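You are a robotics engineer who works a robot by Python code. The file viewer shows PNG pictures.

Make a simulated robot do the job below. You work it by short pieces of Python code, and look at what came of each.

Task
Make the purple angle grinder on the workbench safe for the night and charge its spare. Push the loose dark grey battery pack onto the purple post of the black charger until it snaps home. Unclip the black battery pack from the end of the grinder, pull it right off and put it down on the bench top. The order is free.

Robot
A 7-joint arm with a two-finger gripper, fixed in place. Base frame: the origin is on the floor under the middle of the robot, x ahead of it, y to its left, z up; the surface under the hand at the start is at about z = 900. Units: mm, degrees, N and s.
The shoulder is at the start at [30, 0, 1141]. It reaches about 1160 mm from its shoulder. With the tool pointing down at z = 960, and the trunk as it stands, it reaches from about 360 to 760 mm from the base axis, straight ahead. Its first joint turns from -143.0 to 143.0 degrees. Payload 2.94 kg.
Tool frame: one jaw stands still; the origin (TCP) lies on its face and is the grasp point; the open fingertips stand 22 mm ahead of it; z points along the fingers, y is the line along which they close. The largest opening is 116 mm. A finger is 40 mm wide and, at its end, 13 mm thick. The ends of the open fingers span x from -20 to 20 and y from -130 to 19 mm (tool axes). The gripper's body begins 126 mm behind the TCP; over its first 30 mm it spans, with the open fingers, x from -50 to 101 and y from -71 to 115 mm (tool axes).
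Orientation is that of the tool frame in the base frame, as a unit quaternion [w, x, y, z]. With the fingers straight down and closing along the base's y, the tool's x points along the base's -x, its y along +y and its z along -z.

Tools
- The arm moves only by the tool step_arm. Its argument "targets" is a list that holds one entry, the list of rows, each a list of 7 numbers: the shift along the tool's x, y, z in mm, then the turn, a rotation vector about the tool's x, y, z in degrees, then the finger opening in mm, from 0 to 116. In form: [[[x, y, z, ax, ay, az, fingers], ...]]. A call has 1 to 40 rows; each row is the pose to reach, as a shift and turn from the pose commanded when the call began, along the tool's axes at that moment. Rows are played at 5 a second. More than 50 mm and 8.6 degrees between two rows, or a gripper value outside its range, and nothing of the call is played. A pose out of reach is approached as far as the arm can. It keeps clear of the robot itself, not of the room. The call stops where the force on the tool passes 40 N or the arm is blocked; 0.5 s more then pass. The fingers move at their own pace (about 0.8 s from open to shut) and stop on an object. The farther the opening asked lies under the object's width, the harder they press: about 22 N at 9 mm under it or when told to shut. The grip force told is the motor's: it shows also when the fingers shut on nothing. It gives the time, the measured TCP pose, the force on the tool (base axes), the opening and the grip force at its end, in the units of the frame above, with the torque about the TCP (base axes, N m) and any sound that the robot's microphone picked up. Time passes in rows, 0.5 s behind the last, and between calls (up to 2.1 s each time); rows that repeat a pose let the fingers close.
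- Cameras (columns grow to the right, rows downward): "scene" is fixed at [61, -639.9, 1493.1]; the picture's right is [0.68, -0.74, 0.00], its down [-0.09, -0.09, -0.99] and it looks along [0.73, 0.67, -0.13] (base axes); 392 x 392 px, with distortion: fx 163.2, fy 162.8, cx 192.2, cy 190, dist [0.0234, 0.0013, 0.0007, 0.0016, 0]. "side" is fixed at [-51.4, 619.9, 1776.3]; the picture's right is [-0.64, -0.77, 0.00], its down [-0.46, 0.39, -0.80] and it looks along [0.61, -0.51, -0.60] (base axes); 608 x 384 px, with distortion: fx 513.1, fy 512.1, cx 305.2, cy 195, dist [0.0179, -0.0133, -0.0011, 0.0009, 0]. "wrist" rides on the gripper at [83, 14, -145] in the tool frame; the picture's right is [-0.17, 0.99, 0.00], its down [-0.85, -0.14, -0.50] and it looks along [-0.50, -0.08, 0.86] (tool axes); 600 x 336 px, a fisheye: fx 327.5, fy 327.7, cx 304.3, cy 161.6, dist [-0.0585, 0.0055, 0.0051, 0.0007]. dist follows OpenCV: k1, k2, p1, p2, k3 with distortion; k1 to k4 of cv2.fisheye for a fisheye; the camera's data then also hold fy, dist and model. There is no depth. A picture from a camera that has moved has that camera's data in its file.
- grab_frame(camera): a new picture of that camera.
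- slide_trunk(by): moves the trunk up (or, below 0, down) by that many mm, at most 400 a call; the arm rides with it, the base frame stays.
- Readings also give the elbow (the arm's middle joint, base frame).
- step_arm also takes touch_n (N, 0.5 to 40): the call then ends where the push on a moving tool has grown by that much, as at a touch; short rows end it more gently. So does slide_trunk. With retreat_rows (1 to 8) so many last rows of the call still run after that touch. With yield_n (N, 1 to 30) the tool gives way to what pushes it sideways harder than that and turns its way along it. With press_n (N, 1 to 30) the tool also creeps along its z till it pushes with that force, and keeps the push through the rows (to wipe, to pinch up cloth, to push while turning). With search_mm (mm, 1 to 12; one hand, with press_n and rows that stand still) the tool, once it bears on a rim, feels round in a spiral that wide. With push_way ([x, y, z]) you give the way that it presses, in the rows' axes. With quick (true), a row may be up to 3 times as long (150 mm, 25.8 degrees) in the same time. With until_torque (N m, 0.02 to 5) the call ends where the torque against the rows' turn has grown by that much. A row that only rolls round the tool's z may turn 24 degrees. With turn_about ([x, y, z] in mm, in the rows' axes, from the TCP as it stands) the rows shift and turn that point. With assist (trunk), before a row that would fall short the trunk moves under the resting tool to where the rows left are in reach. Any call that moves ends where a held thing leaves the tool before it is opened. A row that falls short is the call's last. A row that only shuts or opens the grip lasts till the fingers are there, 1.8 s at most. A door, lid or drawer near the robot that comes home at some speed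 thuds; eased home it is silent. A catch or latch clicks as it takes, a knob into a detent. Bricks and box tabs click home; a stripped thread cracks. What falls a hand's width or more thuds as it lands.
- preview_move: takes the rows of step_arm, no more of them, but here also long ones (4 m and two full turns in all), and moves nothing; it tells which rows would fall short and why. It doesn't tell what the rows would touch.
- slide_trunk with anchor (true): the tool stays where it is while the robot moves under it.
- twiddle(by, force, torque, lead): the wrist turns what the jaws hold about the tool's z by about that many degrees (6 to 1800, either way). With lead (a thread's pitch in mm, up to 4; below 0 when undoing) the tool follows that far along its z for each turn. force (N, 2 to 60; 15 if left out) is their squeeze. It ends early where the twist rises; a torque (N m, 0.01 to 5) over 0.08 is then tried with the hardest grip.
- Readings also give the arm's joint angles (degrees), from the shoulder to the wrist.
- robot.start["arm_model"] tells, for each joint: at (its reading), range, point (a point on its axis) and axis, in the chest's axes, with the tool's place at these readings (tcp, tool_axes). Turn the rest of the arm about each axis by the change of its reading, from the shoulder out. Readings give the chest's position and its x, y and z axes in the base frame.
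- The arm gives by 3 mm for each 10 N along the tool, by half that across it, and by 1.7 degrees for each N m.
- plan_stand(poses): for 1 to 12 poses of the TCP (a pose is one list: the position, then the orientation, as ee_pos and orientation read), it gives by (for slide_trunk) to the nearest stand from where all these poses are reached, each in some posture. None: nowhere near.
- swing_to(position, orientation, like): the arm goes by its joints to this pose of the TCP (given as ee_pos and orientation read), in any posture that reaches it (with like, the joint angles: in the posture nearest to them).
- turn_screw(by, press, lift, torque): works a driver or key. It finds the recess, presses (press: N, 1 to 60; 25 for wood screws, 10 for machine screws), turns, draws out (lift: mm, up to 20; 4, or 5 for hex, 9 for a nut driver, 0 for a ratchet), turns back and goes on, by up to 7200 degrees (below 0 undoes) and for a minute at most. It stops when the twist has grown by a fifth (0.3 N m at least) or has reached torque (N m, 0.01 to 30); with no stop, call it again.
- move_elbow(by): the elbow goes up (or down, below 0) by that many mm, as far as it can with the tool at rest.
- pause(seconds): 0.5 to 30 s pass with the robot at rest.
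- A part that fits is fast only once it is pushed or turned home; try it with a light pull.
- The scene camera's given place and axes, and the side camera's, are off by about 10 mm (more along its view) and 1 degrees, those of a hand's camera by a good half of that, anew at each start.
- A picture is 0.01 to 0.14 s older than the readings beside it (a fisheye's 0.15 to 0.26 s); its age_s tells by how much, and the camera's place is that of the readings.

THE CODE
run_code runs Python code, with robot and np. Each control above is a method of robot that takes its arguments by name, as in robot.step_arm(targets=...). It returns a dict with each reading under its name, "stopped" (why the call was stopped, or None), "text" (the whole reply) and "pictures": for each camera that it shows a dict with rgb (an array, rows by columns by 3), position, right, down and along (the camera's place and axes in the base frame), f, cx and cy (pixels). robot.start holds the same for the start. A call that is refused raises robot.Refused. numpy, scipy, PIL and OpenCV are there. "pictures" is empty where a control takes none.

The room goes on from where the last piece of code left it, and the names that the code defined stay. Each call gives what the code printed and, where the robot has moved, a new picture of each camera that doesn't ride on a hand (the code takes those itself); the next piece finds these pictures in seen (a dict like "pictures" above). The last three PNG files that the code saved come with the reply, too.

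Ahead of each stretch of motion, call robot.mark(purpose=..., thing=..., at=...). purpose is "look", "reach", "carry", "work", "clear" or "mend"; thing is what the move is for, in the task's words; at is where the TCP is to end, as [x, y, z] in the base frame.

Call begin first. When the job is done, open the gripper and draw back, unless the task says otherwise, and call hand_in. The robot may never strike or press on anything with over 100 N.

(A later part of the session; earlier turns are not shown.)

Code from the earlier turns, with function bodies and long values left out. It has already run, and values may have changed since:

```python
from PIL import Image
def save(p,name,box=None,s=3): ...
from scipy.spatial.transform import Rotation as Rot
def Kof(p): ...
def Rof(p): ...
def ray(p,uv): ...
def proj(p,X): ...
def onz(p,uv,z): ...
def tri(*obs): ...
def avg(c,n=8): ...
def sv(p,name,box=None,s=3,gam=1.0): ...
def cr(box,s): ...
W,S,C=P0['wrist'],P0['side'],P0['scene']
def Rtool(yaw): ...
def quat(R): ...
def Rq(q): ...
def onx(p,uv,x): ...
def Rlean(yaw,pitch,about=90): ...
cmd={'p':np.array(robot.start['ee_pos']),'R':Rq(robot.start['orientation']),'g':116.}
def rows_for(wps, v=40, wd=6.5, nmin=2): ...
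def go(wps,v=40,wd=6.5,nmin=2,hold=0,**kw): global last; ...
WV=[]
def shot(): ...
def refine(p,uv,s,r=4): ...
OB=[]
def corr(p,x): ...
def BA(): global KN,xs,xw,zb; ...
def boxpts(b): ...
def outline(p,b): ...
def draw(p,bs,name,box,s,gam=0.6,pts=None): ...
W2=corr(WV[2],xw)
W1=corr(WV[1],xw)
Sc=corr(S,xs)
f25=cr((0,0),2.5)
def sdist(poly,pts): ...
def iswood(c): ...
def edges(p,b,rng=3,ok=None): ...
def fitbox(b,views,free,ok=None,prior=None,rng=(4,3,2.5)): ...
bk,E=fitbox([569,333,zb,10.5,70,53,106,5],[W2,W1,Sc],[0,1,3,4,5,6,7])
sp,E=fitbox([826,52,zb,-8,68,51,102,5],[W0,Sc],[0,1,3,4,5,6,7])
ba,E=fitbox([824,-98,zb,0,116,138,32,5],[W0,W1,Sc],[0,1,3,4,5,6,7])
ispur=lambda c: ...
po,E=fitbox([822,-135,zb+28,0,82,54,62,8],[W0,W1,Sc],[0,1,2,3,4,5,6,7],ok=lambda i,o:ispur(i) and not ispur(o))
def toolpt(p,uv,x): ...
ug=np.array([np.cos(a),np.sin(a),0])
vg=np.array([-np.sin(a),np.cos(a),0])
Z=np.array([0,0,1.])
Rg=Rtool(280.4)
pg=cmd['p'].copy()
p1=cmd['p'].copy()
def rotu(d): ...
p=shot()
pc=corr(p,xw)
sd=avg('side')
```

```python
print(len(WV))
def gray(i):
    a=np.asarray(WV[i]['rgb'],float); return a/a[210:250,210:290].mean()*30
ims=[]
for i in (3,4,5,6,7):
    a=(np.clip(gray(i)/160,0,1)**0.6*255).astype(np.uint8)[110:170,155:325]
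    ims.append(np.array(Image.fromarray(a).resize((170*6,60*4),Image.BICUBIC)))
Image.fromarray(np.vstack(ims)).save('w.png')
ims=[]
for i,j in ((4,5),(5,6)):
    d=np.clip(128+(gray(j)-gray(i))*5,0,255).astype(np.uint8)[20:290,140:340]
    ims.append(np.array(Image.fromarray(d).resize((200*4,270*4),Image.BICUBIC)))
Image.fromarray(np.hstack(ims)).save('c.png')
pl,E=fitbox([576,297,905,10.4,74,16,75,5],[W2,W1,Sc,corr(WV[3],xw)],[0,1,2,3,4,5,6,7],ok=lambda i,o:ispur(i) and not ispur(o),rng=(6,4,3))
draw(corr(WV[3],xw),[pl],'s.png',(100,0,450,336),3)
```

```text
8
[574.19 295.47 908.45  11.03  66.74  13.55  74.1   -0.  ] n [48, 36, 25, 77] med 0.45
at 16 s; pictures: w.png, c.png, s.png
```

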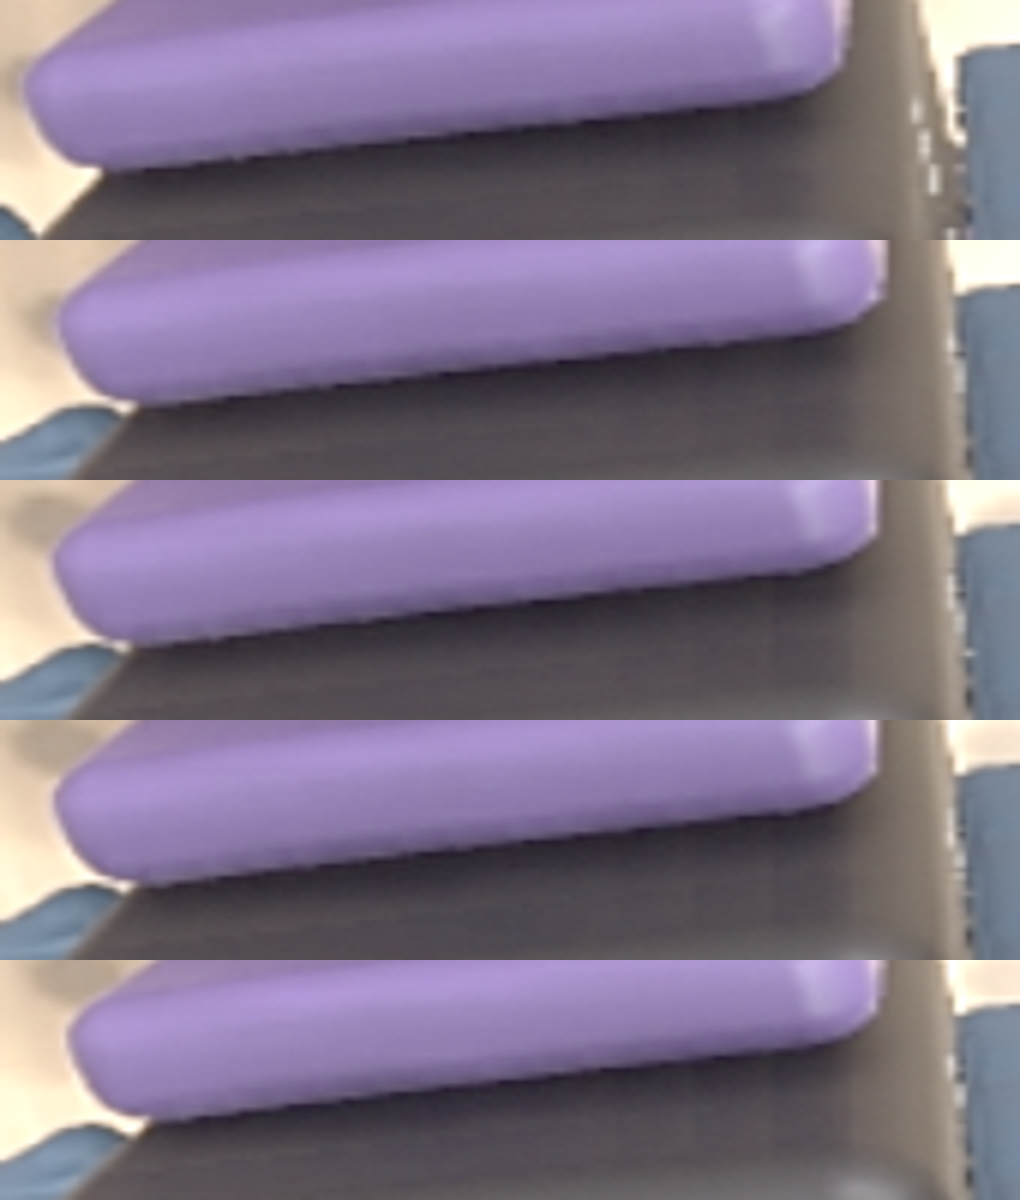

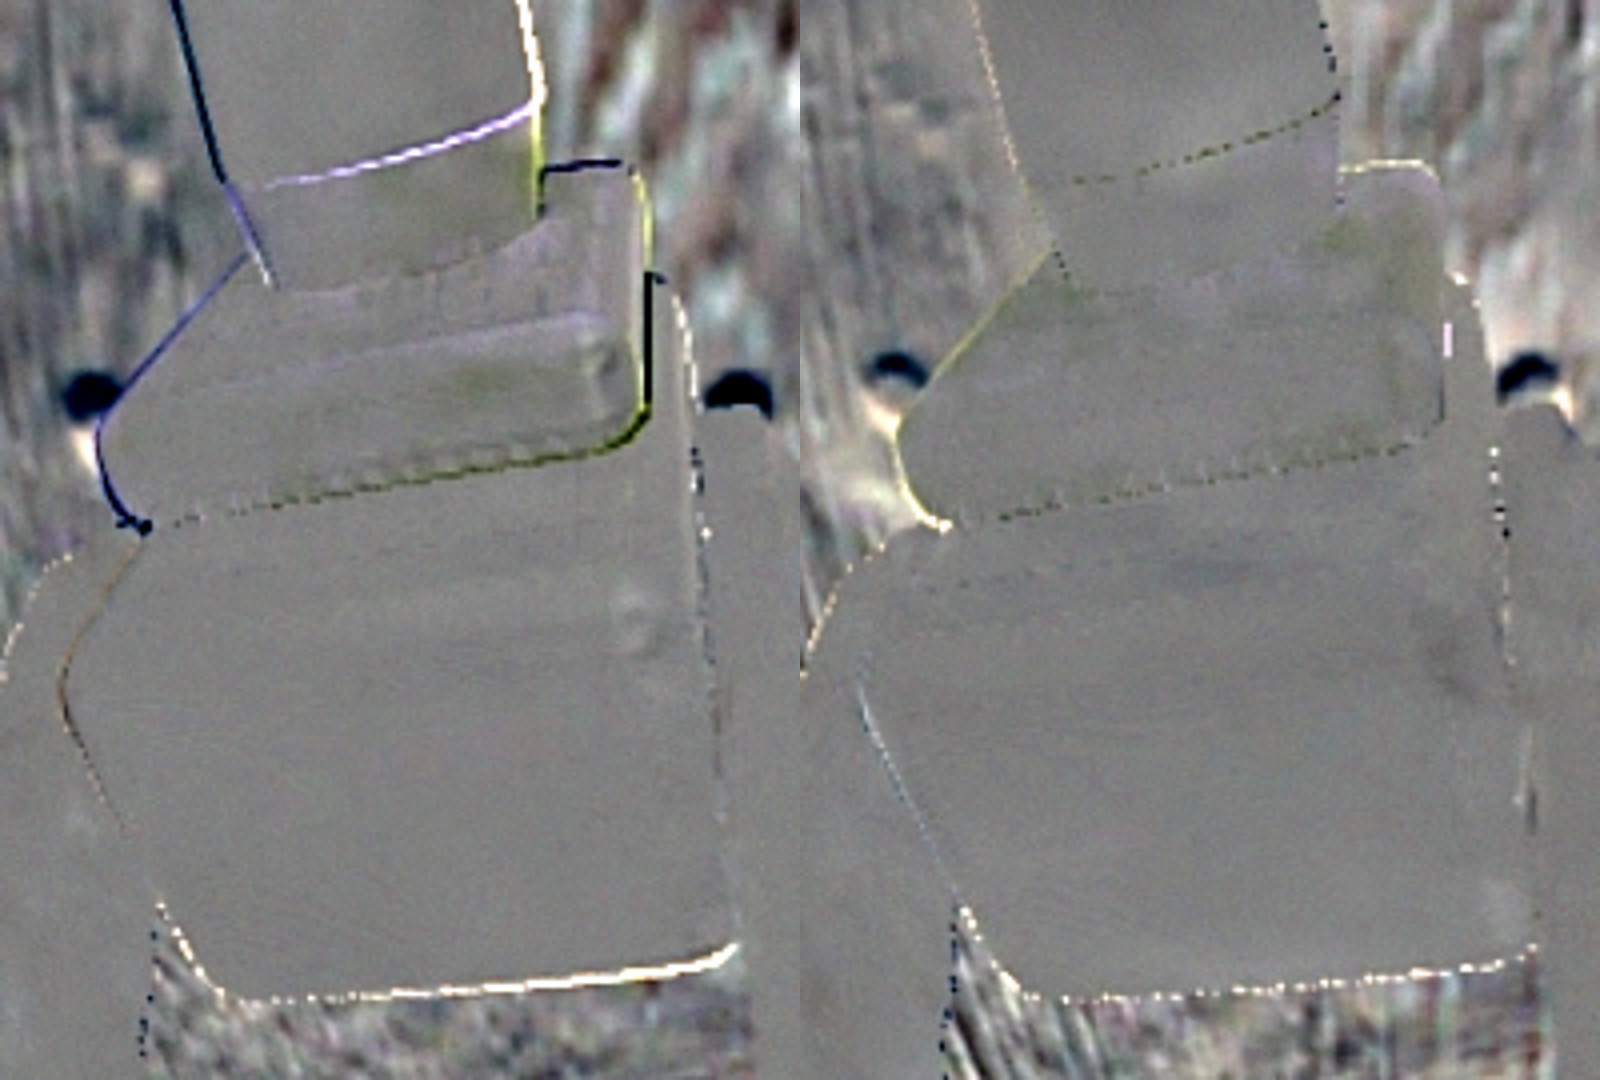

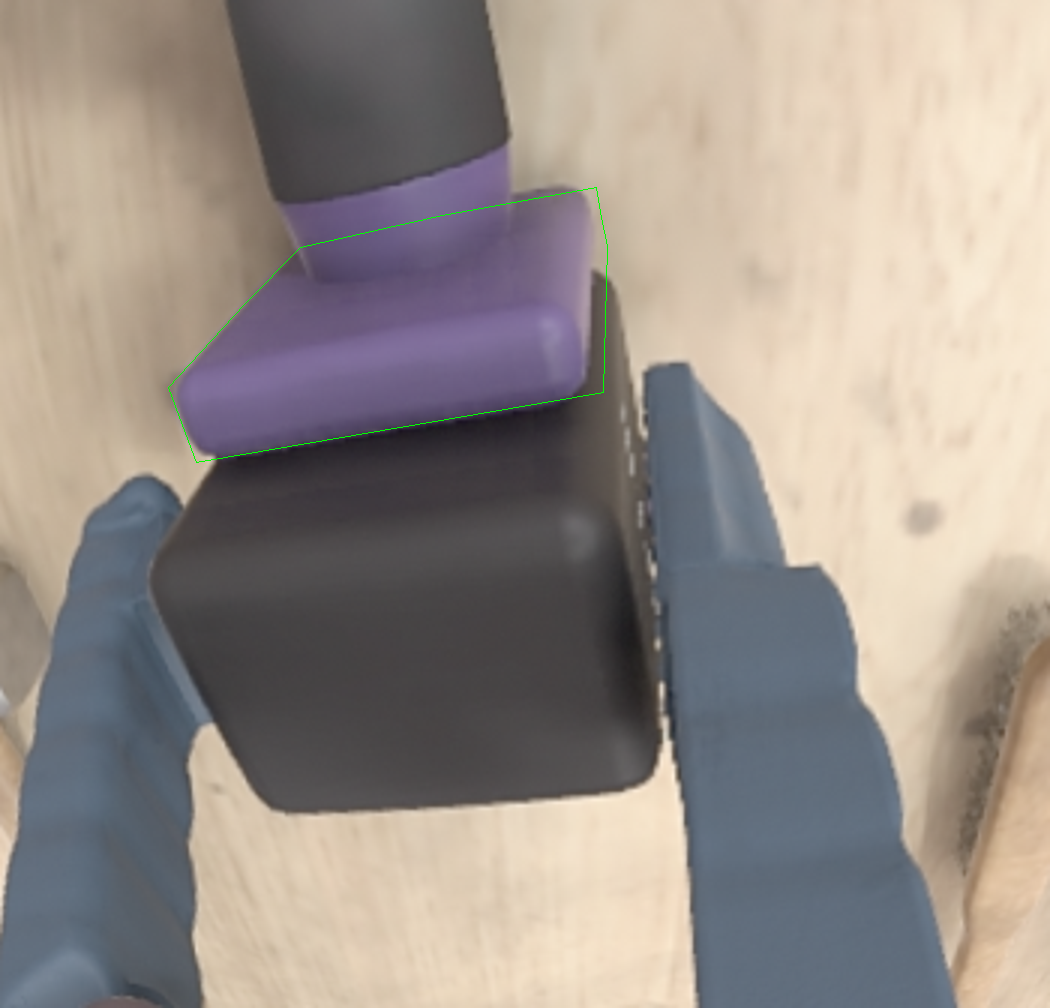

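```python
robot.mark(purpose='work',thing='black battery pack',at=list(pg+8*vg+7*Z))
r=go([(pg+8*vg+7*Z,Rg,50)],v=4,wd=1.2,hold=2)
p=shot(); pc=corr(p,xw); draw(pc,[],'w.png',(100,0,450,336),3)
rows=[[*map(float,cmd['R'].T@((d-8)*vg)),0,0,0,50] for d in (-35,70,35,35)]
print(robot.preview_move(targets=[rows])['text'])
```

```text
time: 17.3
ee_pos: [537.3, 337.2, 969.4]
orientation: [0.012, 0.77, -0.638, 0.007]
ft_force: [-1.3, 2.7, -7.3]
mean force: [-1.34, 2.17, -8.64]
moment: [-0.82, 0.11, -0.28]
finger_gap: 80.1
finger_force: 20.6
joint angles: [-31.9, 20.2, -2.0, 16.3, 1.0, 18.3, -65.8]
elbow: [397.1, 250.4, 1432.5]
joints allow a turn about the tool's z of: [240.0, -100.0]
trunk travel left (down, up): [-320.0, 170.0]
chest position: [2.6, 2.5, 1224.2]
chest axes: [[1.0, 0.0, -0.0023], [0.0, 1.0, -0.0021], [0.0023, 0.0021, 1.0]]
stopped: None | rot err [-1.57  0.26  0.31]
every row is in reach
at 17 s; pictures: scene, side, w.png
```

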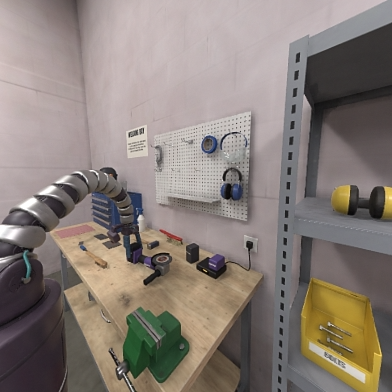

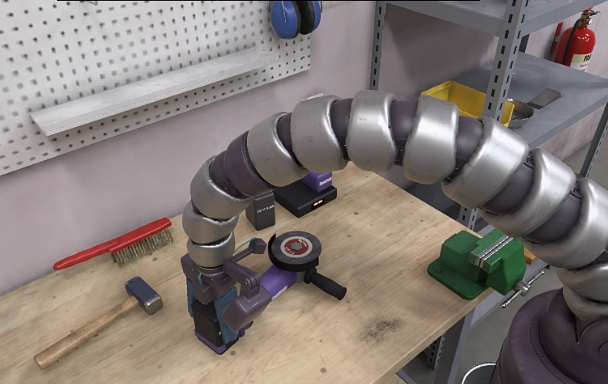

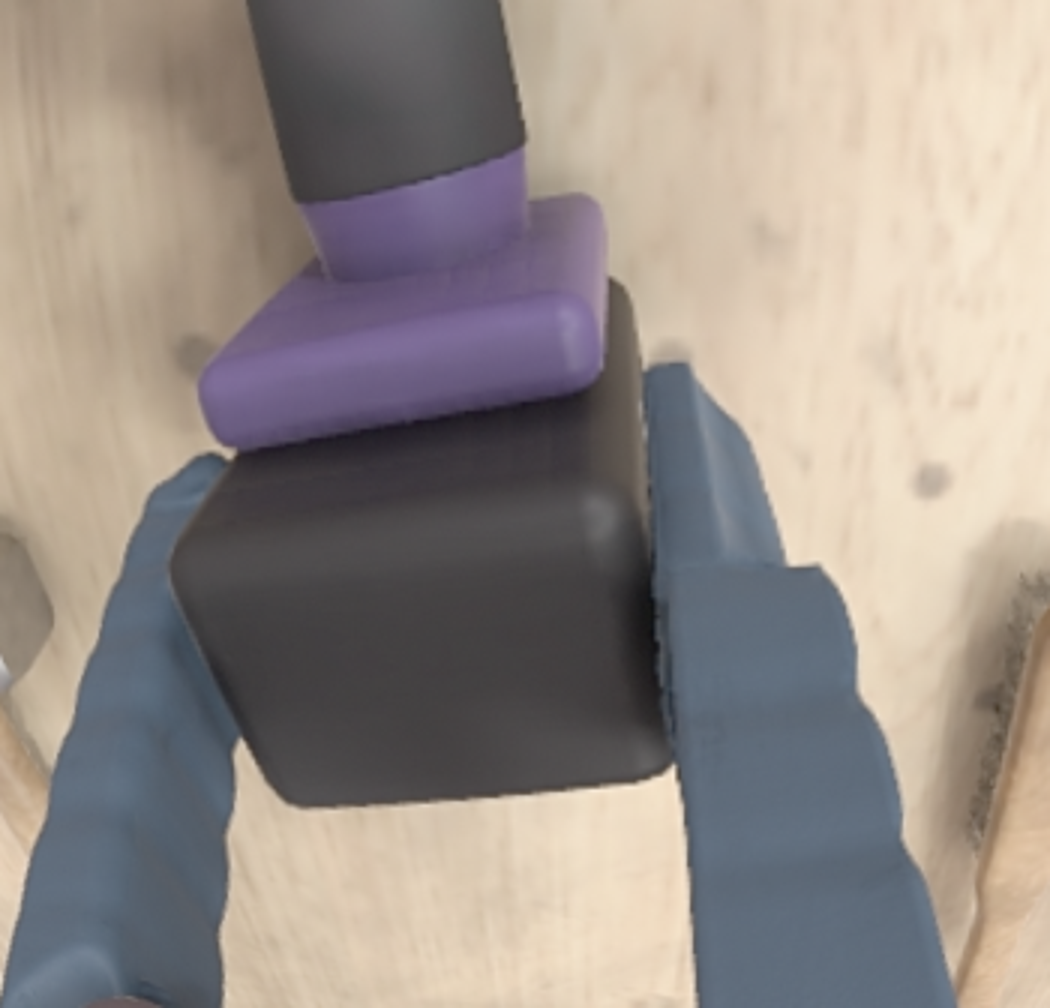

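```python
robot.mark(purpose='work',thing='black battery pack',at=list(pg+35*vg+7*Z))
r=robot.step_arm(targets=[rows],quick=True); last=r; print(r['text'],r['stopped'])
if r['stopped']: cmd['p']=np.array(r['ee_pos']); cmd['R']=Rq(r['orientation'])
else: cmd['p']=pg+35*vg+7*Z
p=shot(); pc=corr(p,xw); draw(pc,[],'w.png',(100,0,450,336),3)
sd=avg('side'); sv(sd,'s.png',(150,200,370,384),5,0.7)
```

```text
time: 18.6
ee_pos: [532.8, 361.1, 967.2]
orientation: [0.012, 0.769, -0.639, 0.004]
ft_force: [2.3, -2.1, -11.1]
moment: [0.03, 0.59, 0.26]
finger_gap: 80.1
finger_force: 20.0
joint angles: [-32.9, 20.9, -2.6, 15.2, 2.0, 19.2, -64.3]
elbow: [394.0, 267.8, 1423.2]
joints allow a turn about the tool's z of: [230.0, -100.0]
trunk travel left (down, up): [-320.0, 170.0]
chest position: [3.0, 2.0, 1224.1]
chest axes: [[1.0, -0.0003, -0.0026], [0.0003, 1.0, -0.0019], [0.0026, 0.0019, 1.0]] None
at 19 s; pictures: scene, side, w.png, s.png
```

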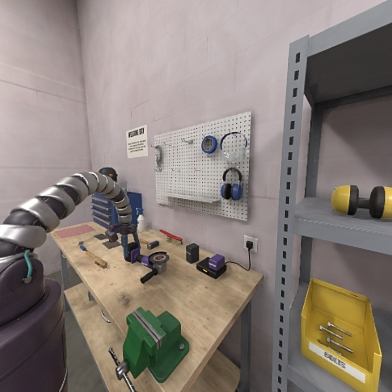

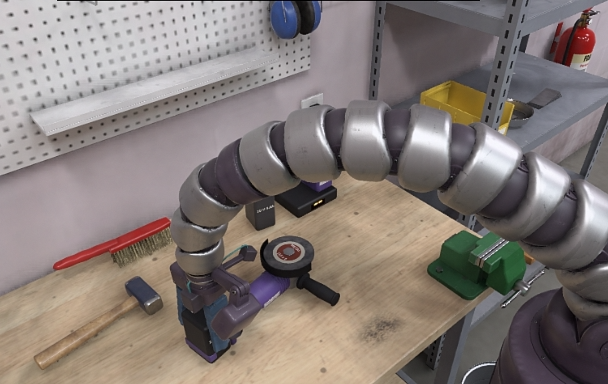

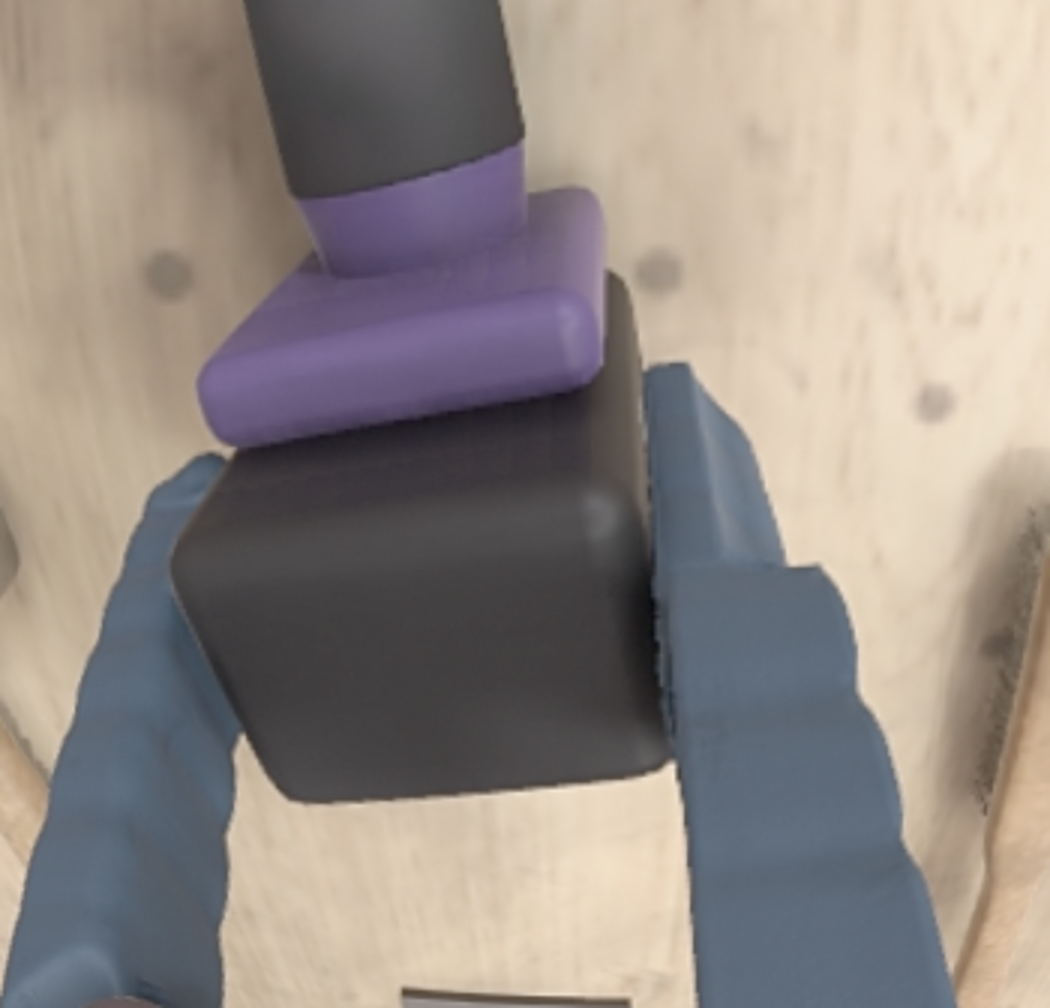

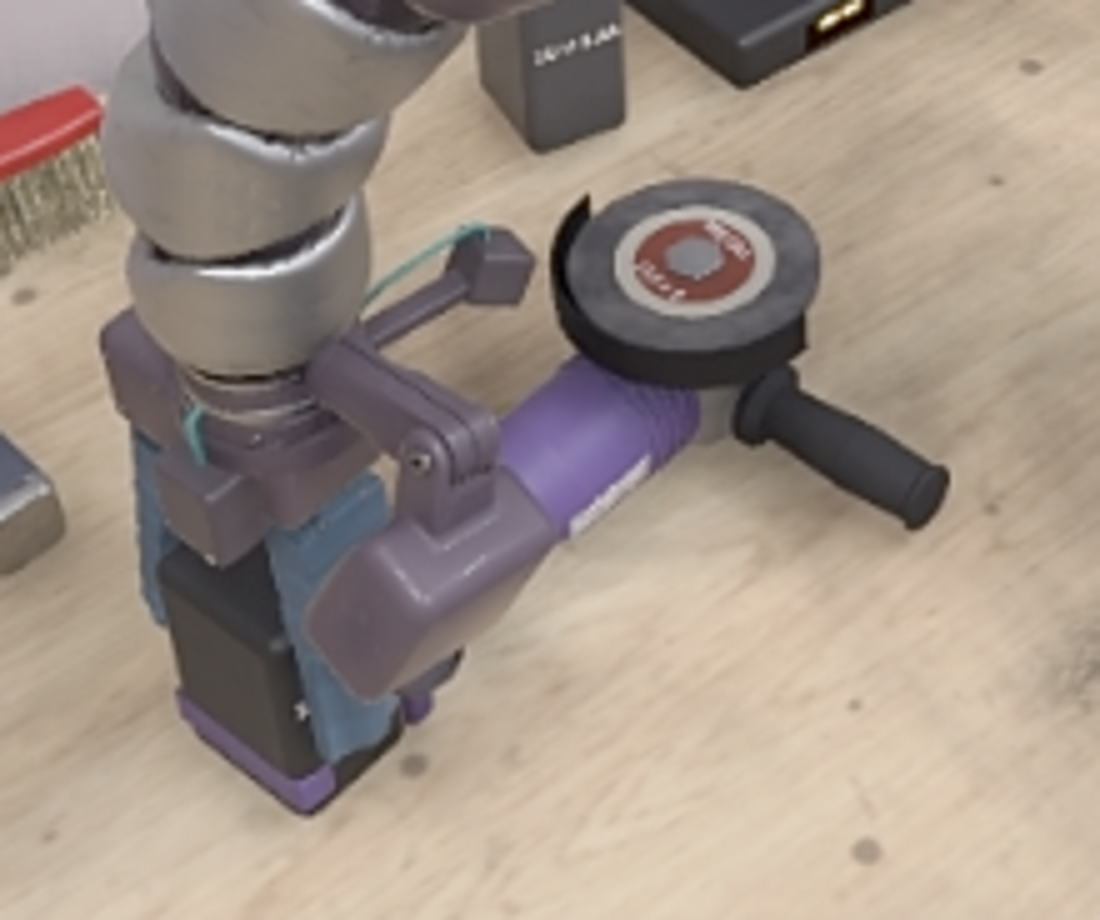

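```python
robot.mark(purpose='mend',thing='purple angle grinder',at=list(pg))
r=go([(pg+4*vg+6*Z,Rg,50),(pg+1*Z,Rg,50)],v=12)
a=np.radians(-9.5); us=np.array([np.cos(a),np.sin(a),0]); vs=np.array([-np.sin(a),np.cos(a),0])
Rs=Rlean(170.5,30,80.5); cs=np.array([826.2,53.6,988.5]); ps=cs+23.5*vs+5*us
pre=ps+6*vs-75*Rs[:,2]
robot.mark(purpose='clear',thing='black battery pack',at=list(pg-4*ug+30*Z))
r=go([(pg-1*ug+1*Z,Rg,93),(pg-4*ug+3*Z,Rg,95)],nmin=3)
wps=[(pg-5*ug+85*Z,Rg,95),([600,260,1110],Rlean(250,8,80.5),92),(pre+20*Z-15*us+15*vs,Rlean(177,28,80.5),85),(pre,Rs,85)]
rr=rows_for(wps); print(len(rr),robot.preview_move(targets=[rr])['text'])
```

```text
time: 19.8
ee_pos: [537.4, 329.9, 965.5]
orientation: [0.006, 0.769, -0.639, 0.006]
ft_force: [-3.0, 3.3, 0.9]
moment: [0.0, 0.23, 0.09]
finger_gap: 80.1
finger_force: 20.4
joint angles: [-31.3, 20.1, -1.8, 16.8, 1.2, 17.6, -66.9]
elbow: [398.4, 244.7, 1429.4]
joints allow a turn about the tool's z of: [240.0, -100.0]
trunk travel left (down, up): [-320.0, 170.0]
chest position: [2.5, 2.2, 1225.6]
chest axes: [[1.0, 0.0002, -0.0017], [-0.0002, 1.0, -0.0019], [0.0017, 0.0019, 1.0]]
stopped: None | rot err [-0.97 -0.09  0.15]
time: 20.8
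ee_pos: [533.4, 327.5, 966.6]
orientation: [0.002, 0.769, -0.64, 0.003]
ft_force: [-0.1, 0.7, 0.8]
moment: [-0.01, -0.01, -0.02]
finger_gap: 94.1
finger_force: 0.1
joint angles: [-31.5, 19.7, -1.5, 17.5, 1.5, 17.0, -67.4]
elbow: [398.1, 241.0, 1432.6]
joints allow a turn about the tool's z of: [240.0, -100.0]
trunk travel left (down, up): [-320.0, 170.0]
chest position: [1.8, 1.0, 1225.3]
chest axes: [[1.0, -0.0001, -0.002], [0.0001, 1.0, -0.0014], [0.002, 0.0014, 1.0]]
stopped: None | rot err [-0.4  -0.12  0.06]
25 every row is in reach
at 21 s; pictures: scene, side
```

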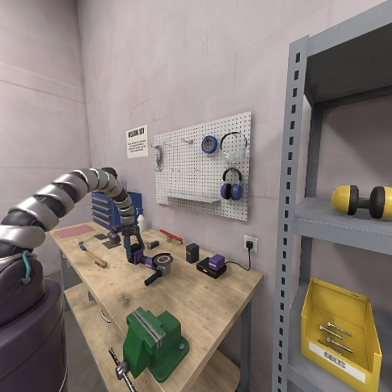

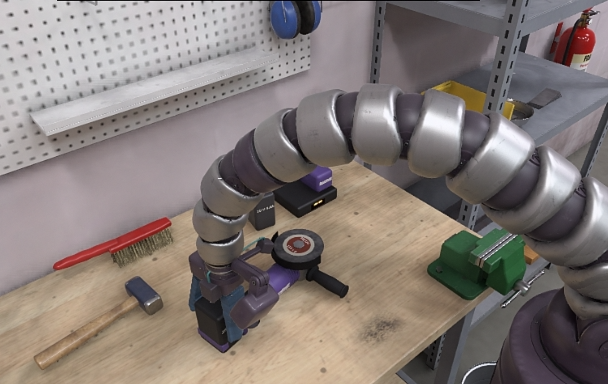

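```python
robot.mark(purpose='reach',thing='loose dark grey battery pack',at=list(ps))
r=go(wps)
p=shot(); pc=corr(p,xw); draw(pc,[sp,po,ba],'w.png',(0,0,600,336),2.5)
```

```text
time: 26.4
ee_pos: [797.1, 89.0, 1054.4]
orientation: [0.258, 0.078, 0.963, -0.023]
ft_force: [0.1, 0.8, -0.1]
moment: [-0.02, 0.0, -0.02]
finger_gap: 84.9
finger_force: 0.2
joint angles: [0.0, 19.6, -9.1, 15.1, -7.7, 10.9, 32.6]
elbow: [461.6, 87.5, 1444.9]
joints allow a turn about the tool's z of: [140.0, -200.0]
trunk travel left (down, up): [-320.0, 170.0]
chest position: [2.5, -0.1, 1225.5]
chest axes: [[1.0, 0.0, -0.0023], [0.0, 1.0, -0.0004], [0.0023, 0.0004, 1.0]]
stopped: None | rot err [-0.23  0.02  0.18]
at 26 s; pictures: scene, side, w.png
```

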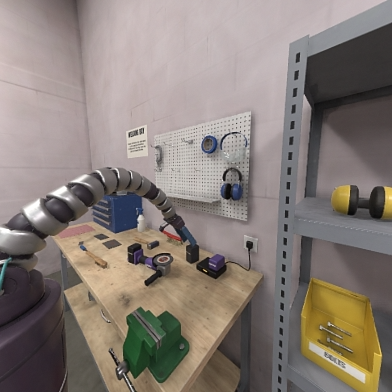

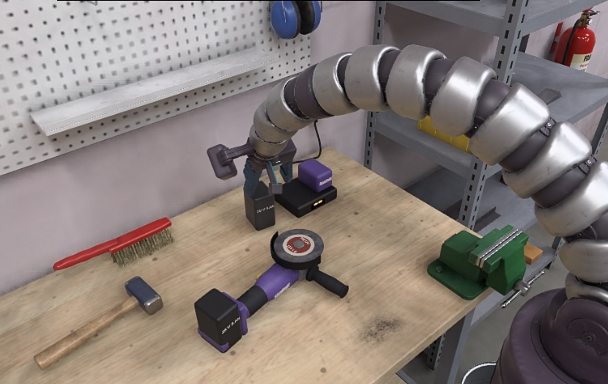

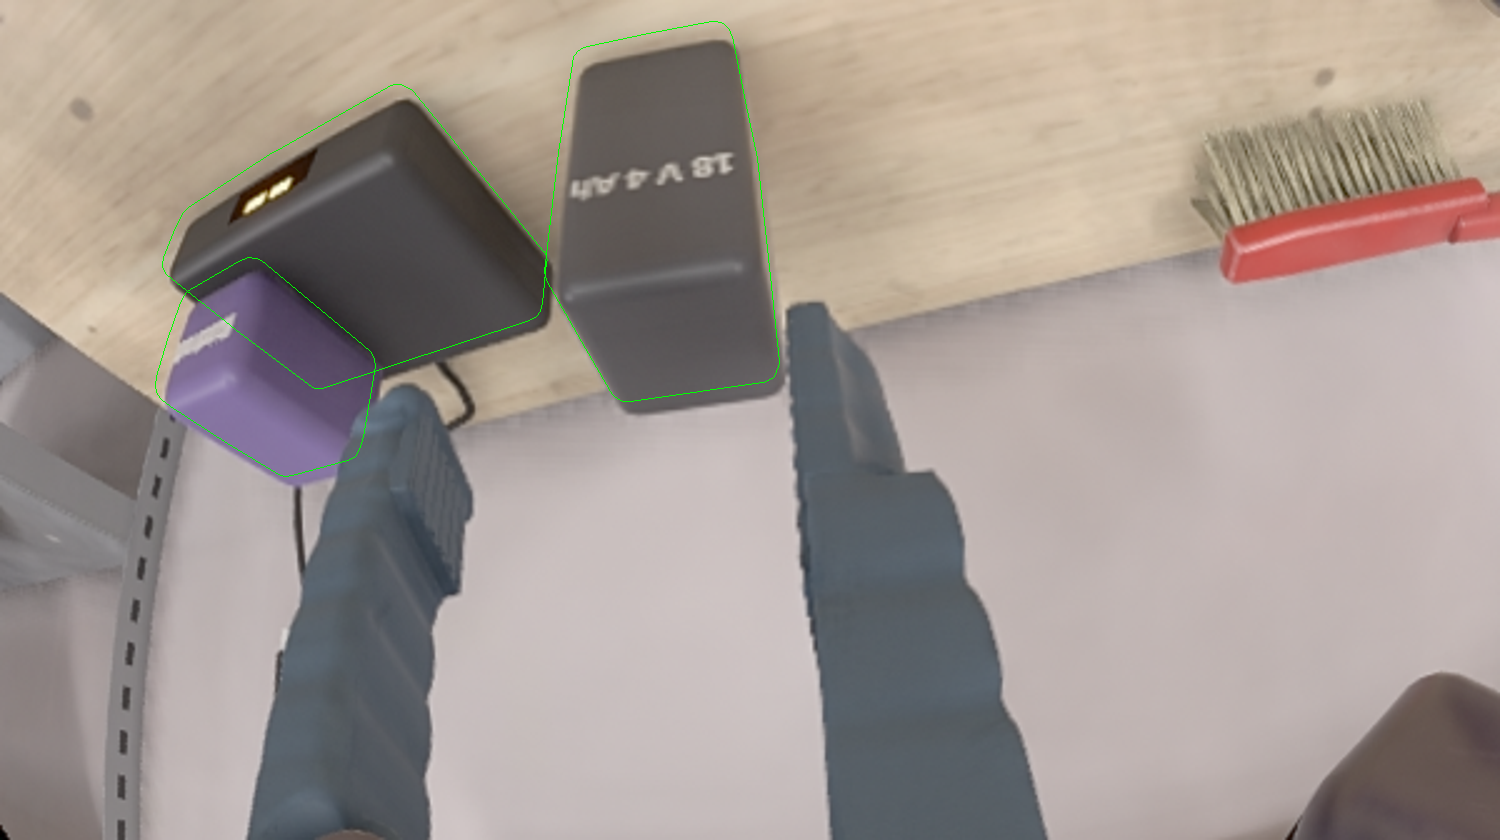

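```python
iv=len(WV)-1
for k,uv in [('a',(81,109)),('k',(1324,76)),('g',(92,329))]: OB.append((k,iv,refine(WV[iv],uv,2.5,5 if k!='g' else 3)))
for k,uv in [('h',(168,274)),('i',(658,270)),('j',(932,402))]: OB.append((k,9,refine(WV[9],(uv[0]+300,uv[1]),3,9)))
BA()
W0,W1,W2,W3,Wn=[corr(WV[i],xw) for i in (0,1,2,3,iv)]; Sc=corr(S,xs)
dz=zb-sp[2]
def up(b): b=b.copy(); b[2]+=dz; return b
sp,E=fitbox(up(sp),[W0,Sc,Wn],[0,1,3,4,5,6,7],ok=lambda i,o:iswood(o) and i.max()<110 and abs(i[2]-i[1])<10 and o.mean()>i.mean()+50)
ba,E=fitbox(up(ba),[W0,W1,Sc,Wn],[0,1,3,4,5,6,7])
po,E=fitbox(up(po),[W0,W1,Sc,Wn],[0,1,2,3,4,5,6,7],ok=lambda i,o:ispur(i) and not ispur(o))
bk,E=fitbox(up(bk),[W2,W1,W3,Sc],[0,1,3,4,5,6,7])
draw(Wn,[sp,po,ba],'w.png',(0,0,600,336),2.5)
for uv in [(787,312),(823,303),(797,470),(808,600),(828,830)]: print('fixed',[toolpt(W2,f25(*uv),x) for x in (20,12)])
```

```text
[ -6.57 -11.04  -8.55   1.45  -0.02  -0.2 ] [ 1.04  1.97 -9.22  0.01  0.5  -0.18] 898.0931281758841 rms px 0.39662993447714956 sd [1.62 2.17 1.93 0.17 0.1  0.13 4.85 5.29 2.75 0.23 0.21 0.15 2.88]
[830.13  51.35 898.09  -9.66  73.25  57.28 108.44   8.33] n [75, 40, 92] med 0.16
[ 830.51 -101.65  898.09    0.01  118.87  143.76   39.51    7.8 ] n [91, 93, 45, 118] med 0.22
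[ 830.17 -140.    937.24   -0.2    89.82   59.35   57.3     9.85] n [53, 79, 43, 58] med 0.23
[573.07 332.25 898.09  10.34  74.78  58.8  109.04   8.23] n [80, 46, 95, 39] med 0.28
fixed [array([20.  ,  3.66, 15.77]), array([12.  ,  2.92, 32.82])]
fixed [array([20.  , 11.85, 17.67]), array([12.  , 11.96, 34.92])]
fixed [array([ 20.  ,   3.63, -43.08]), array([ 12.  ,   2.88, -32.14])]
fixed [array([ 20.  ,   4.07, -72.3 ]), array([ 12.  ,   3.36, -64.4 ])]
fixed [array([  20.  ,    4.81, -107.34]), array([  12.  ,    4.18, -103.08])]
at 26 s; pictures: w.png
```

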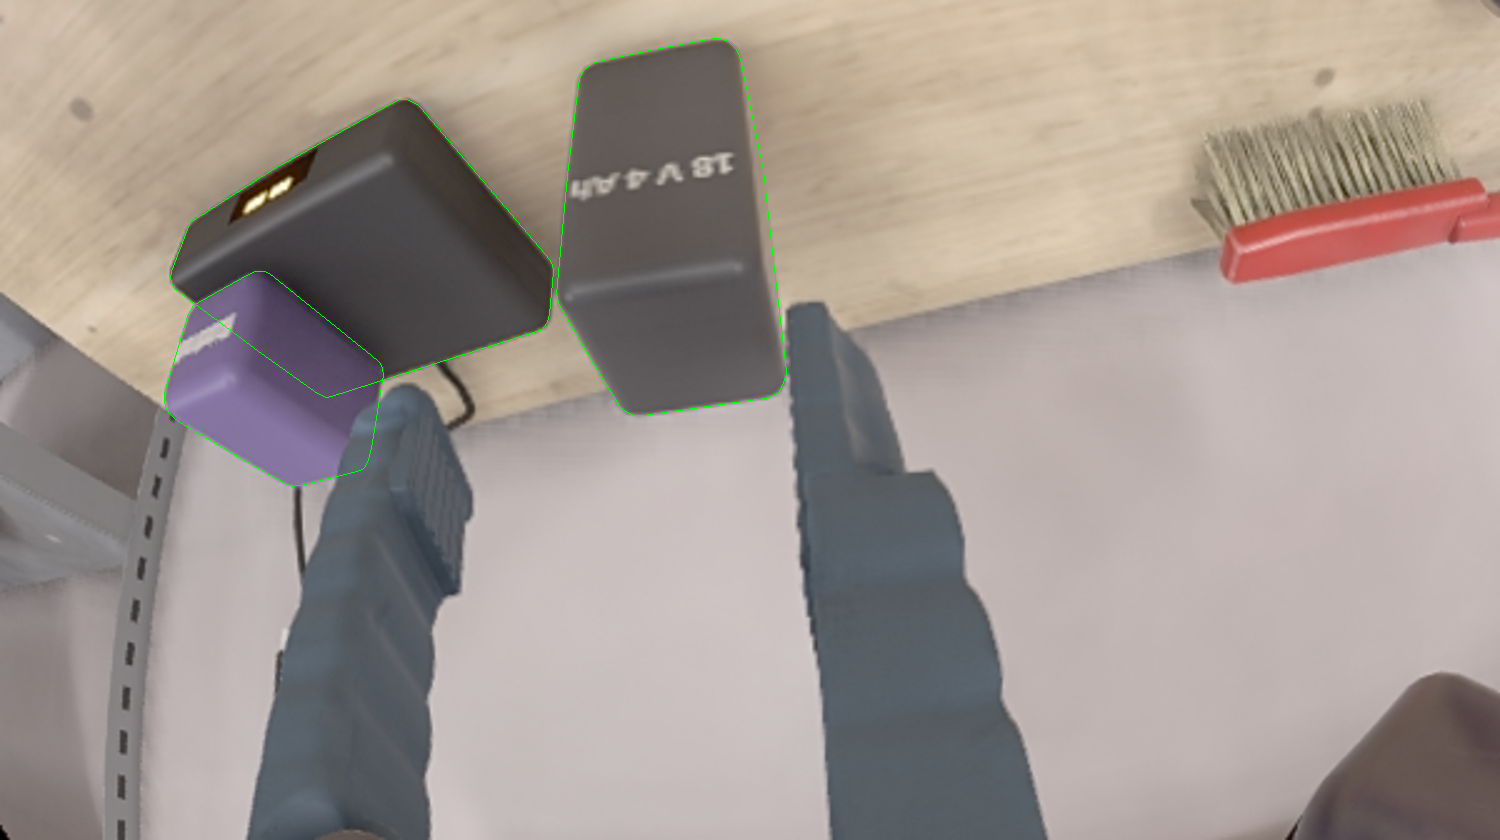

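```python
cs=np.array([830.0,51.4,989.5]); ps=cs+25*vs+5*us
robot.mark(purpose='reach',thing='loose dark grey battery pack',at=list(ps))
r=go([(ps+4*vs-12*Rs[:,2],Rs,80),(ps+0.5*vs,Rs,72)],v=16)
p=shot(); pc=corr(p,xw); draw(pc,[sp,po,ba],'c.png',(0,0,600,336),2)
r=go([(ps,Rs,40)],nmin=3,hold=2)
p=shot(); pc=corr(p,xw); draw(pc,[sp,po,ba],'w.png',(0,0,600,336),2)
```

```text
time: 28.3
ee_pos: [838.0, 77.2, 992.0]
orientation: [0.258, 0.078, 0.963, -0.023]
ft_force: [0.5, 2.2, 1.5]
moment: [-0.01, -0.02, -0.05]
finger_gap: 72.3
finger_force: 0.1
joint angles: [2.7, 24.2, -9.0, 11.0, -12.4, 11.9, 33.5]
elbow: [494.4, 69.2, 1375.6]
joints allow a turn about the tool's z of: [160.0, -210.0]
trunk travel left (down, up): [-320.0, 170.0]
chest position: [2.7, 0.1, 1225.5]
chest axes: [[1.0, 0.0002, -0.0025], [-0.0002, 1.0, -0.0005], [0.0025, 0.0005, 1.0]]
stopped: None | rot err [-0.23  0.02  0.18]
time: 29.8
ee_pos: [837.4, 74.6, 991.7]
orientation: [0.259, 0.08, 0.962, -0.023]
ft_force: [-0.7, 0.8, 2.5]
mean force: [-0.46, 1.63, 2.24]
moment: [0.05, -0.01, 0.04]
finger_gap: 57.5
finger_force: 21.5
joint angles: [2.8, 24.1, -9.0, 11.2, -12.3, 11.8, 33.4]
elbow: [495.8, 70.1, 1372.8]
joints allow a turn about the tool's z of: [160.0, -210.0]
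trunk travel left (down, up): [-320.0, 170.0]
chest position: [2.5, -0.1, 1225.5]
chest axes: [[1.0, 0.0, -0.0023], [0.0, 1.0, -0.0004], [0.0023, 0.0004, 1.0]]
stopped: None | rot err [-0.18 -0.12 -0.05]
at 30 s; pictures: scene, side, c.png, w.png
```

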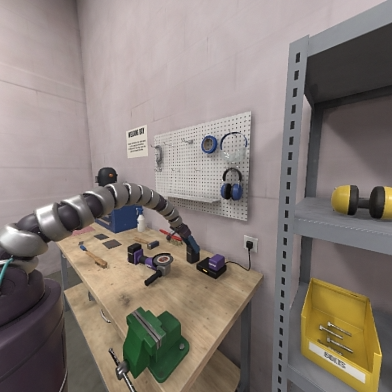

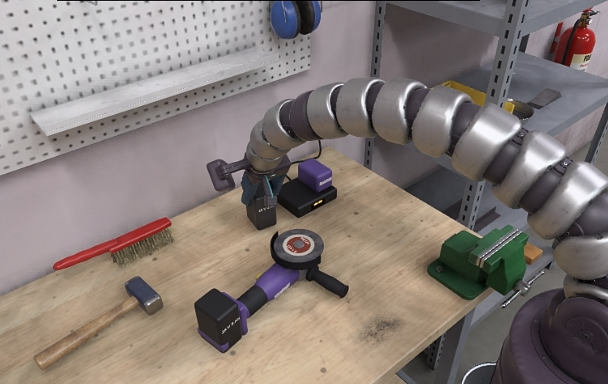

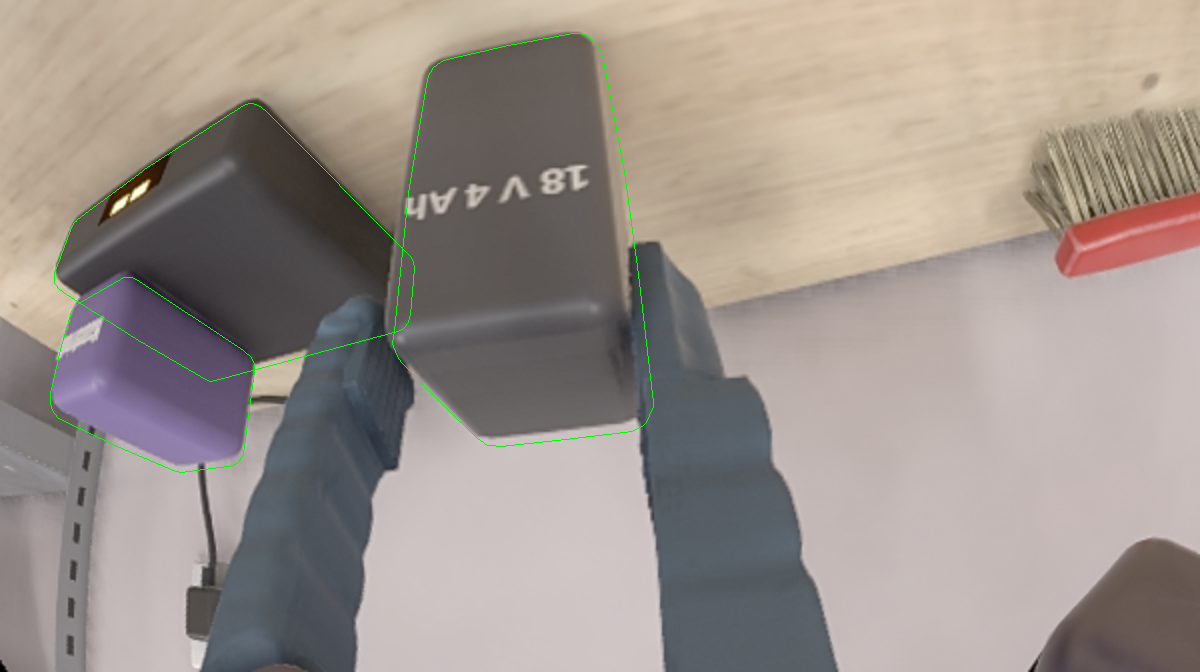

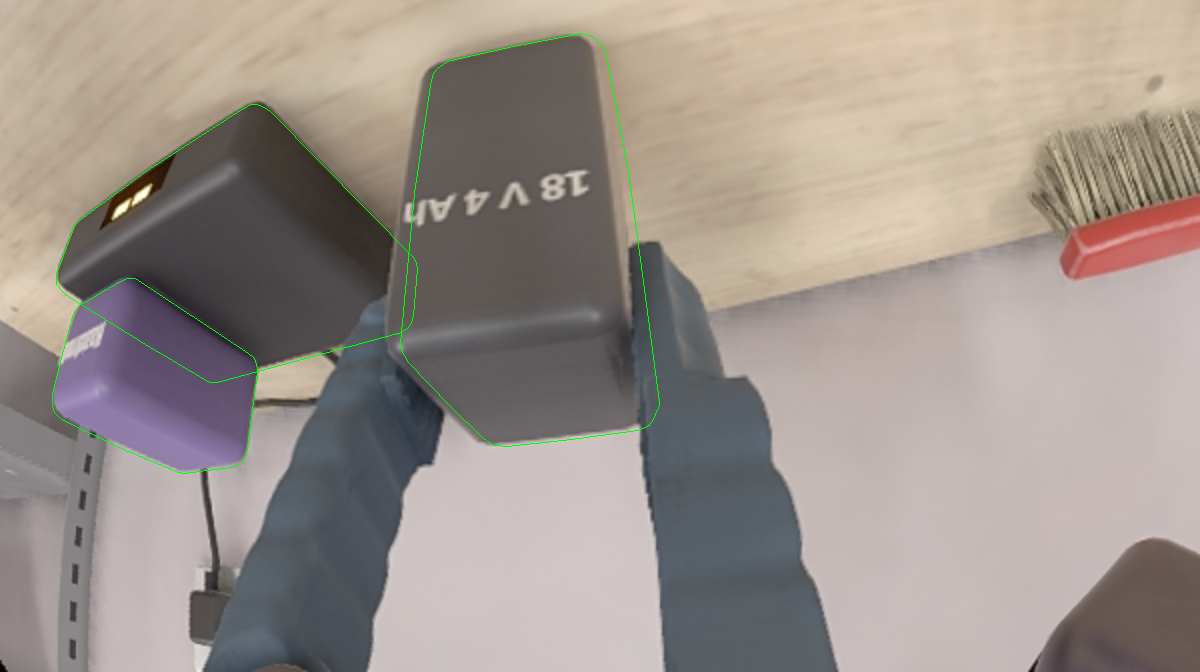

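```python
Rc=Rlean(180,30,90); stage=np.array([835.2,-40,1037])
robot.mark(purpose='carry',thing='loose dark grey battery pack',at=list(stage))
r=go([(ps+[0,-8,45],Rlean(172,30,82),40),([836.5,10,1050],Rlean(178,30,88),40),(stage,Rc,40)],v=20,hold=2)
p=shot(); pc=corr(p,xw); draw(pc,[po,ba],'w.png',(0,0,600,336),2.5)
sd=avg('side'); sv(sd,'s.png',(245,120,355,230),9,0.6); sc=avg('scene'); sv(sc,'c.png',(175,225,240,290),14,0.6)
```

```text
time: 33.0
ee_pos: [833.9, -40.3, 1037.9]
orientation: [0.26, 0.001, 0.966, -0.002]
ft_force: [-0.2, -0.4, -6.4]
mean force: [-0.1, 0.0, -5.79]
moment: [0.2, -0.02, 0.01]
finger_gap: 57.5
finger_force: 21.6
joint angles: [5.9, 21.6, -1.9, 13.2, 4.5, 10.7, -5.0]
elbow: [487.6, -28.3, 1422.4]
joints allow a turn about the tool's z of: [180.0, -180.0]
trunk travel left (down, up): [-320.0, 170.0]
chest position: [3.6, 0.0, 1224.3]
chest axes: [[1.0, 0.0, -0.0029], [0.0, 1.0, 0.0002], [0.0029, -0.0002, 1.0]]
stopped: None | rot err [-0.19 -0.13 -0.17]
at 33 s; pictures: scene, side, w.png, s.png, c.png
```

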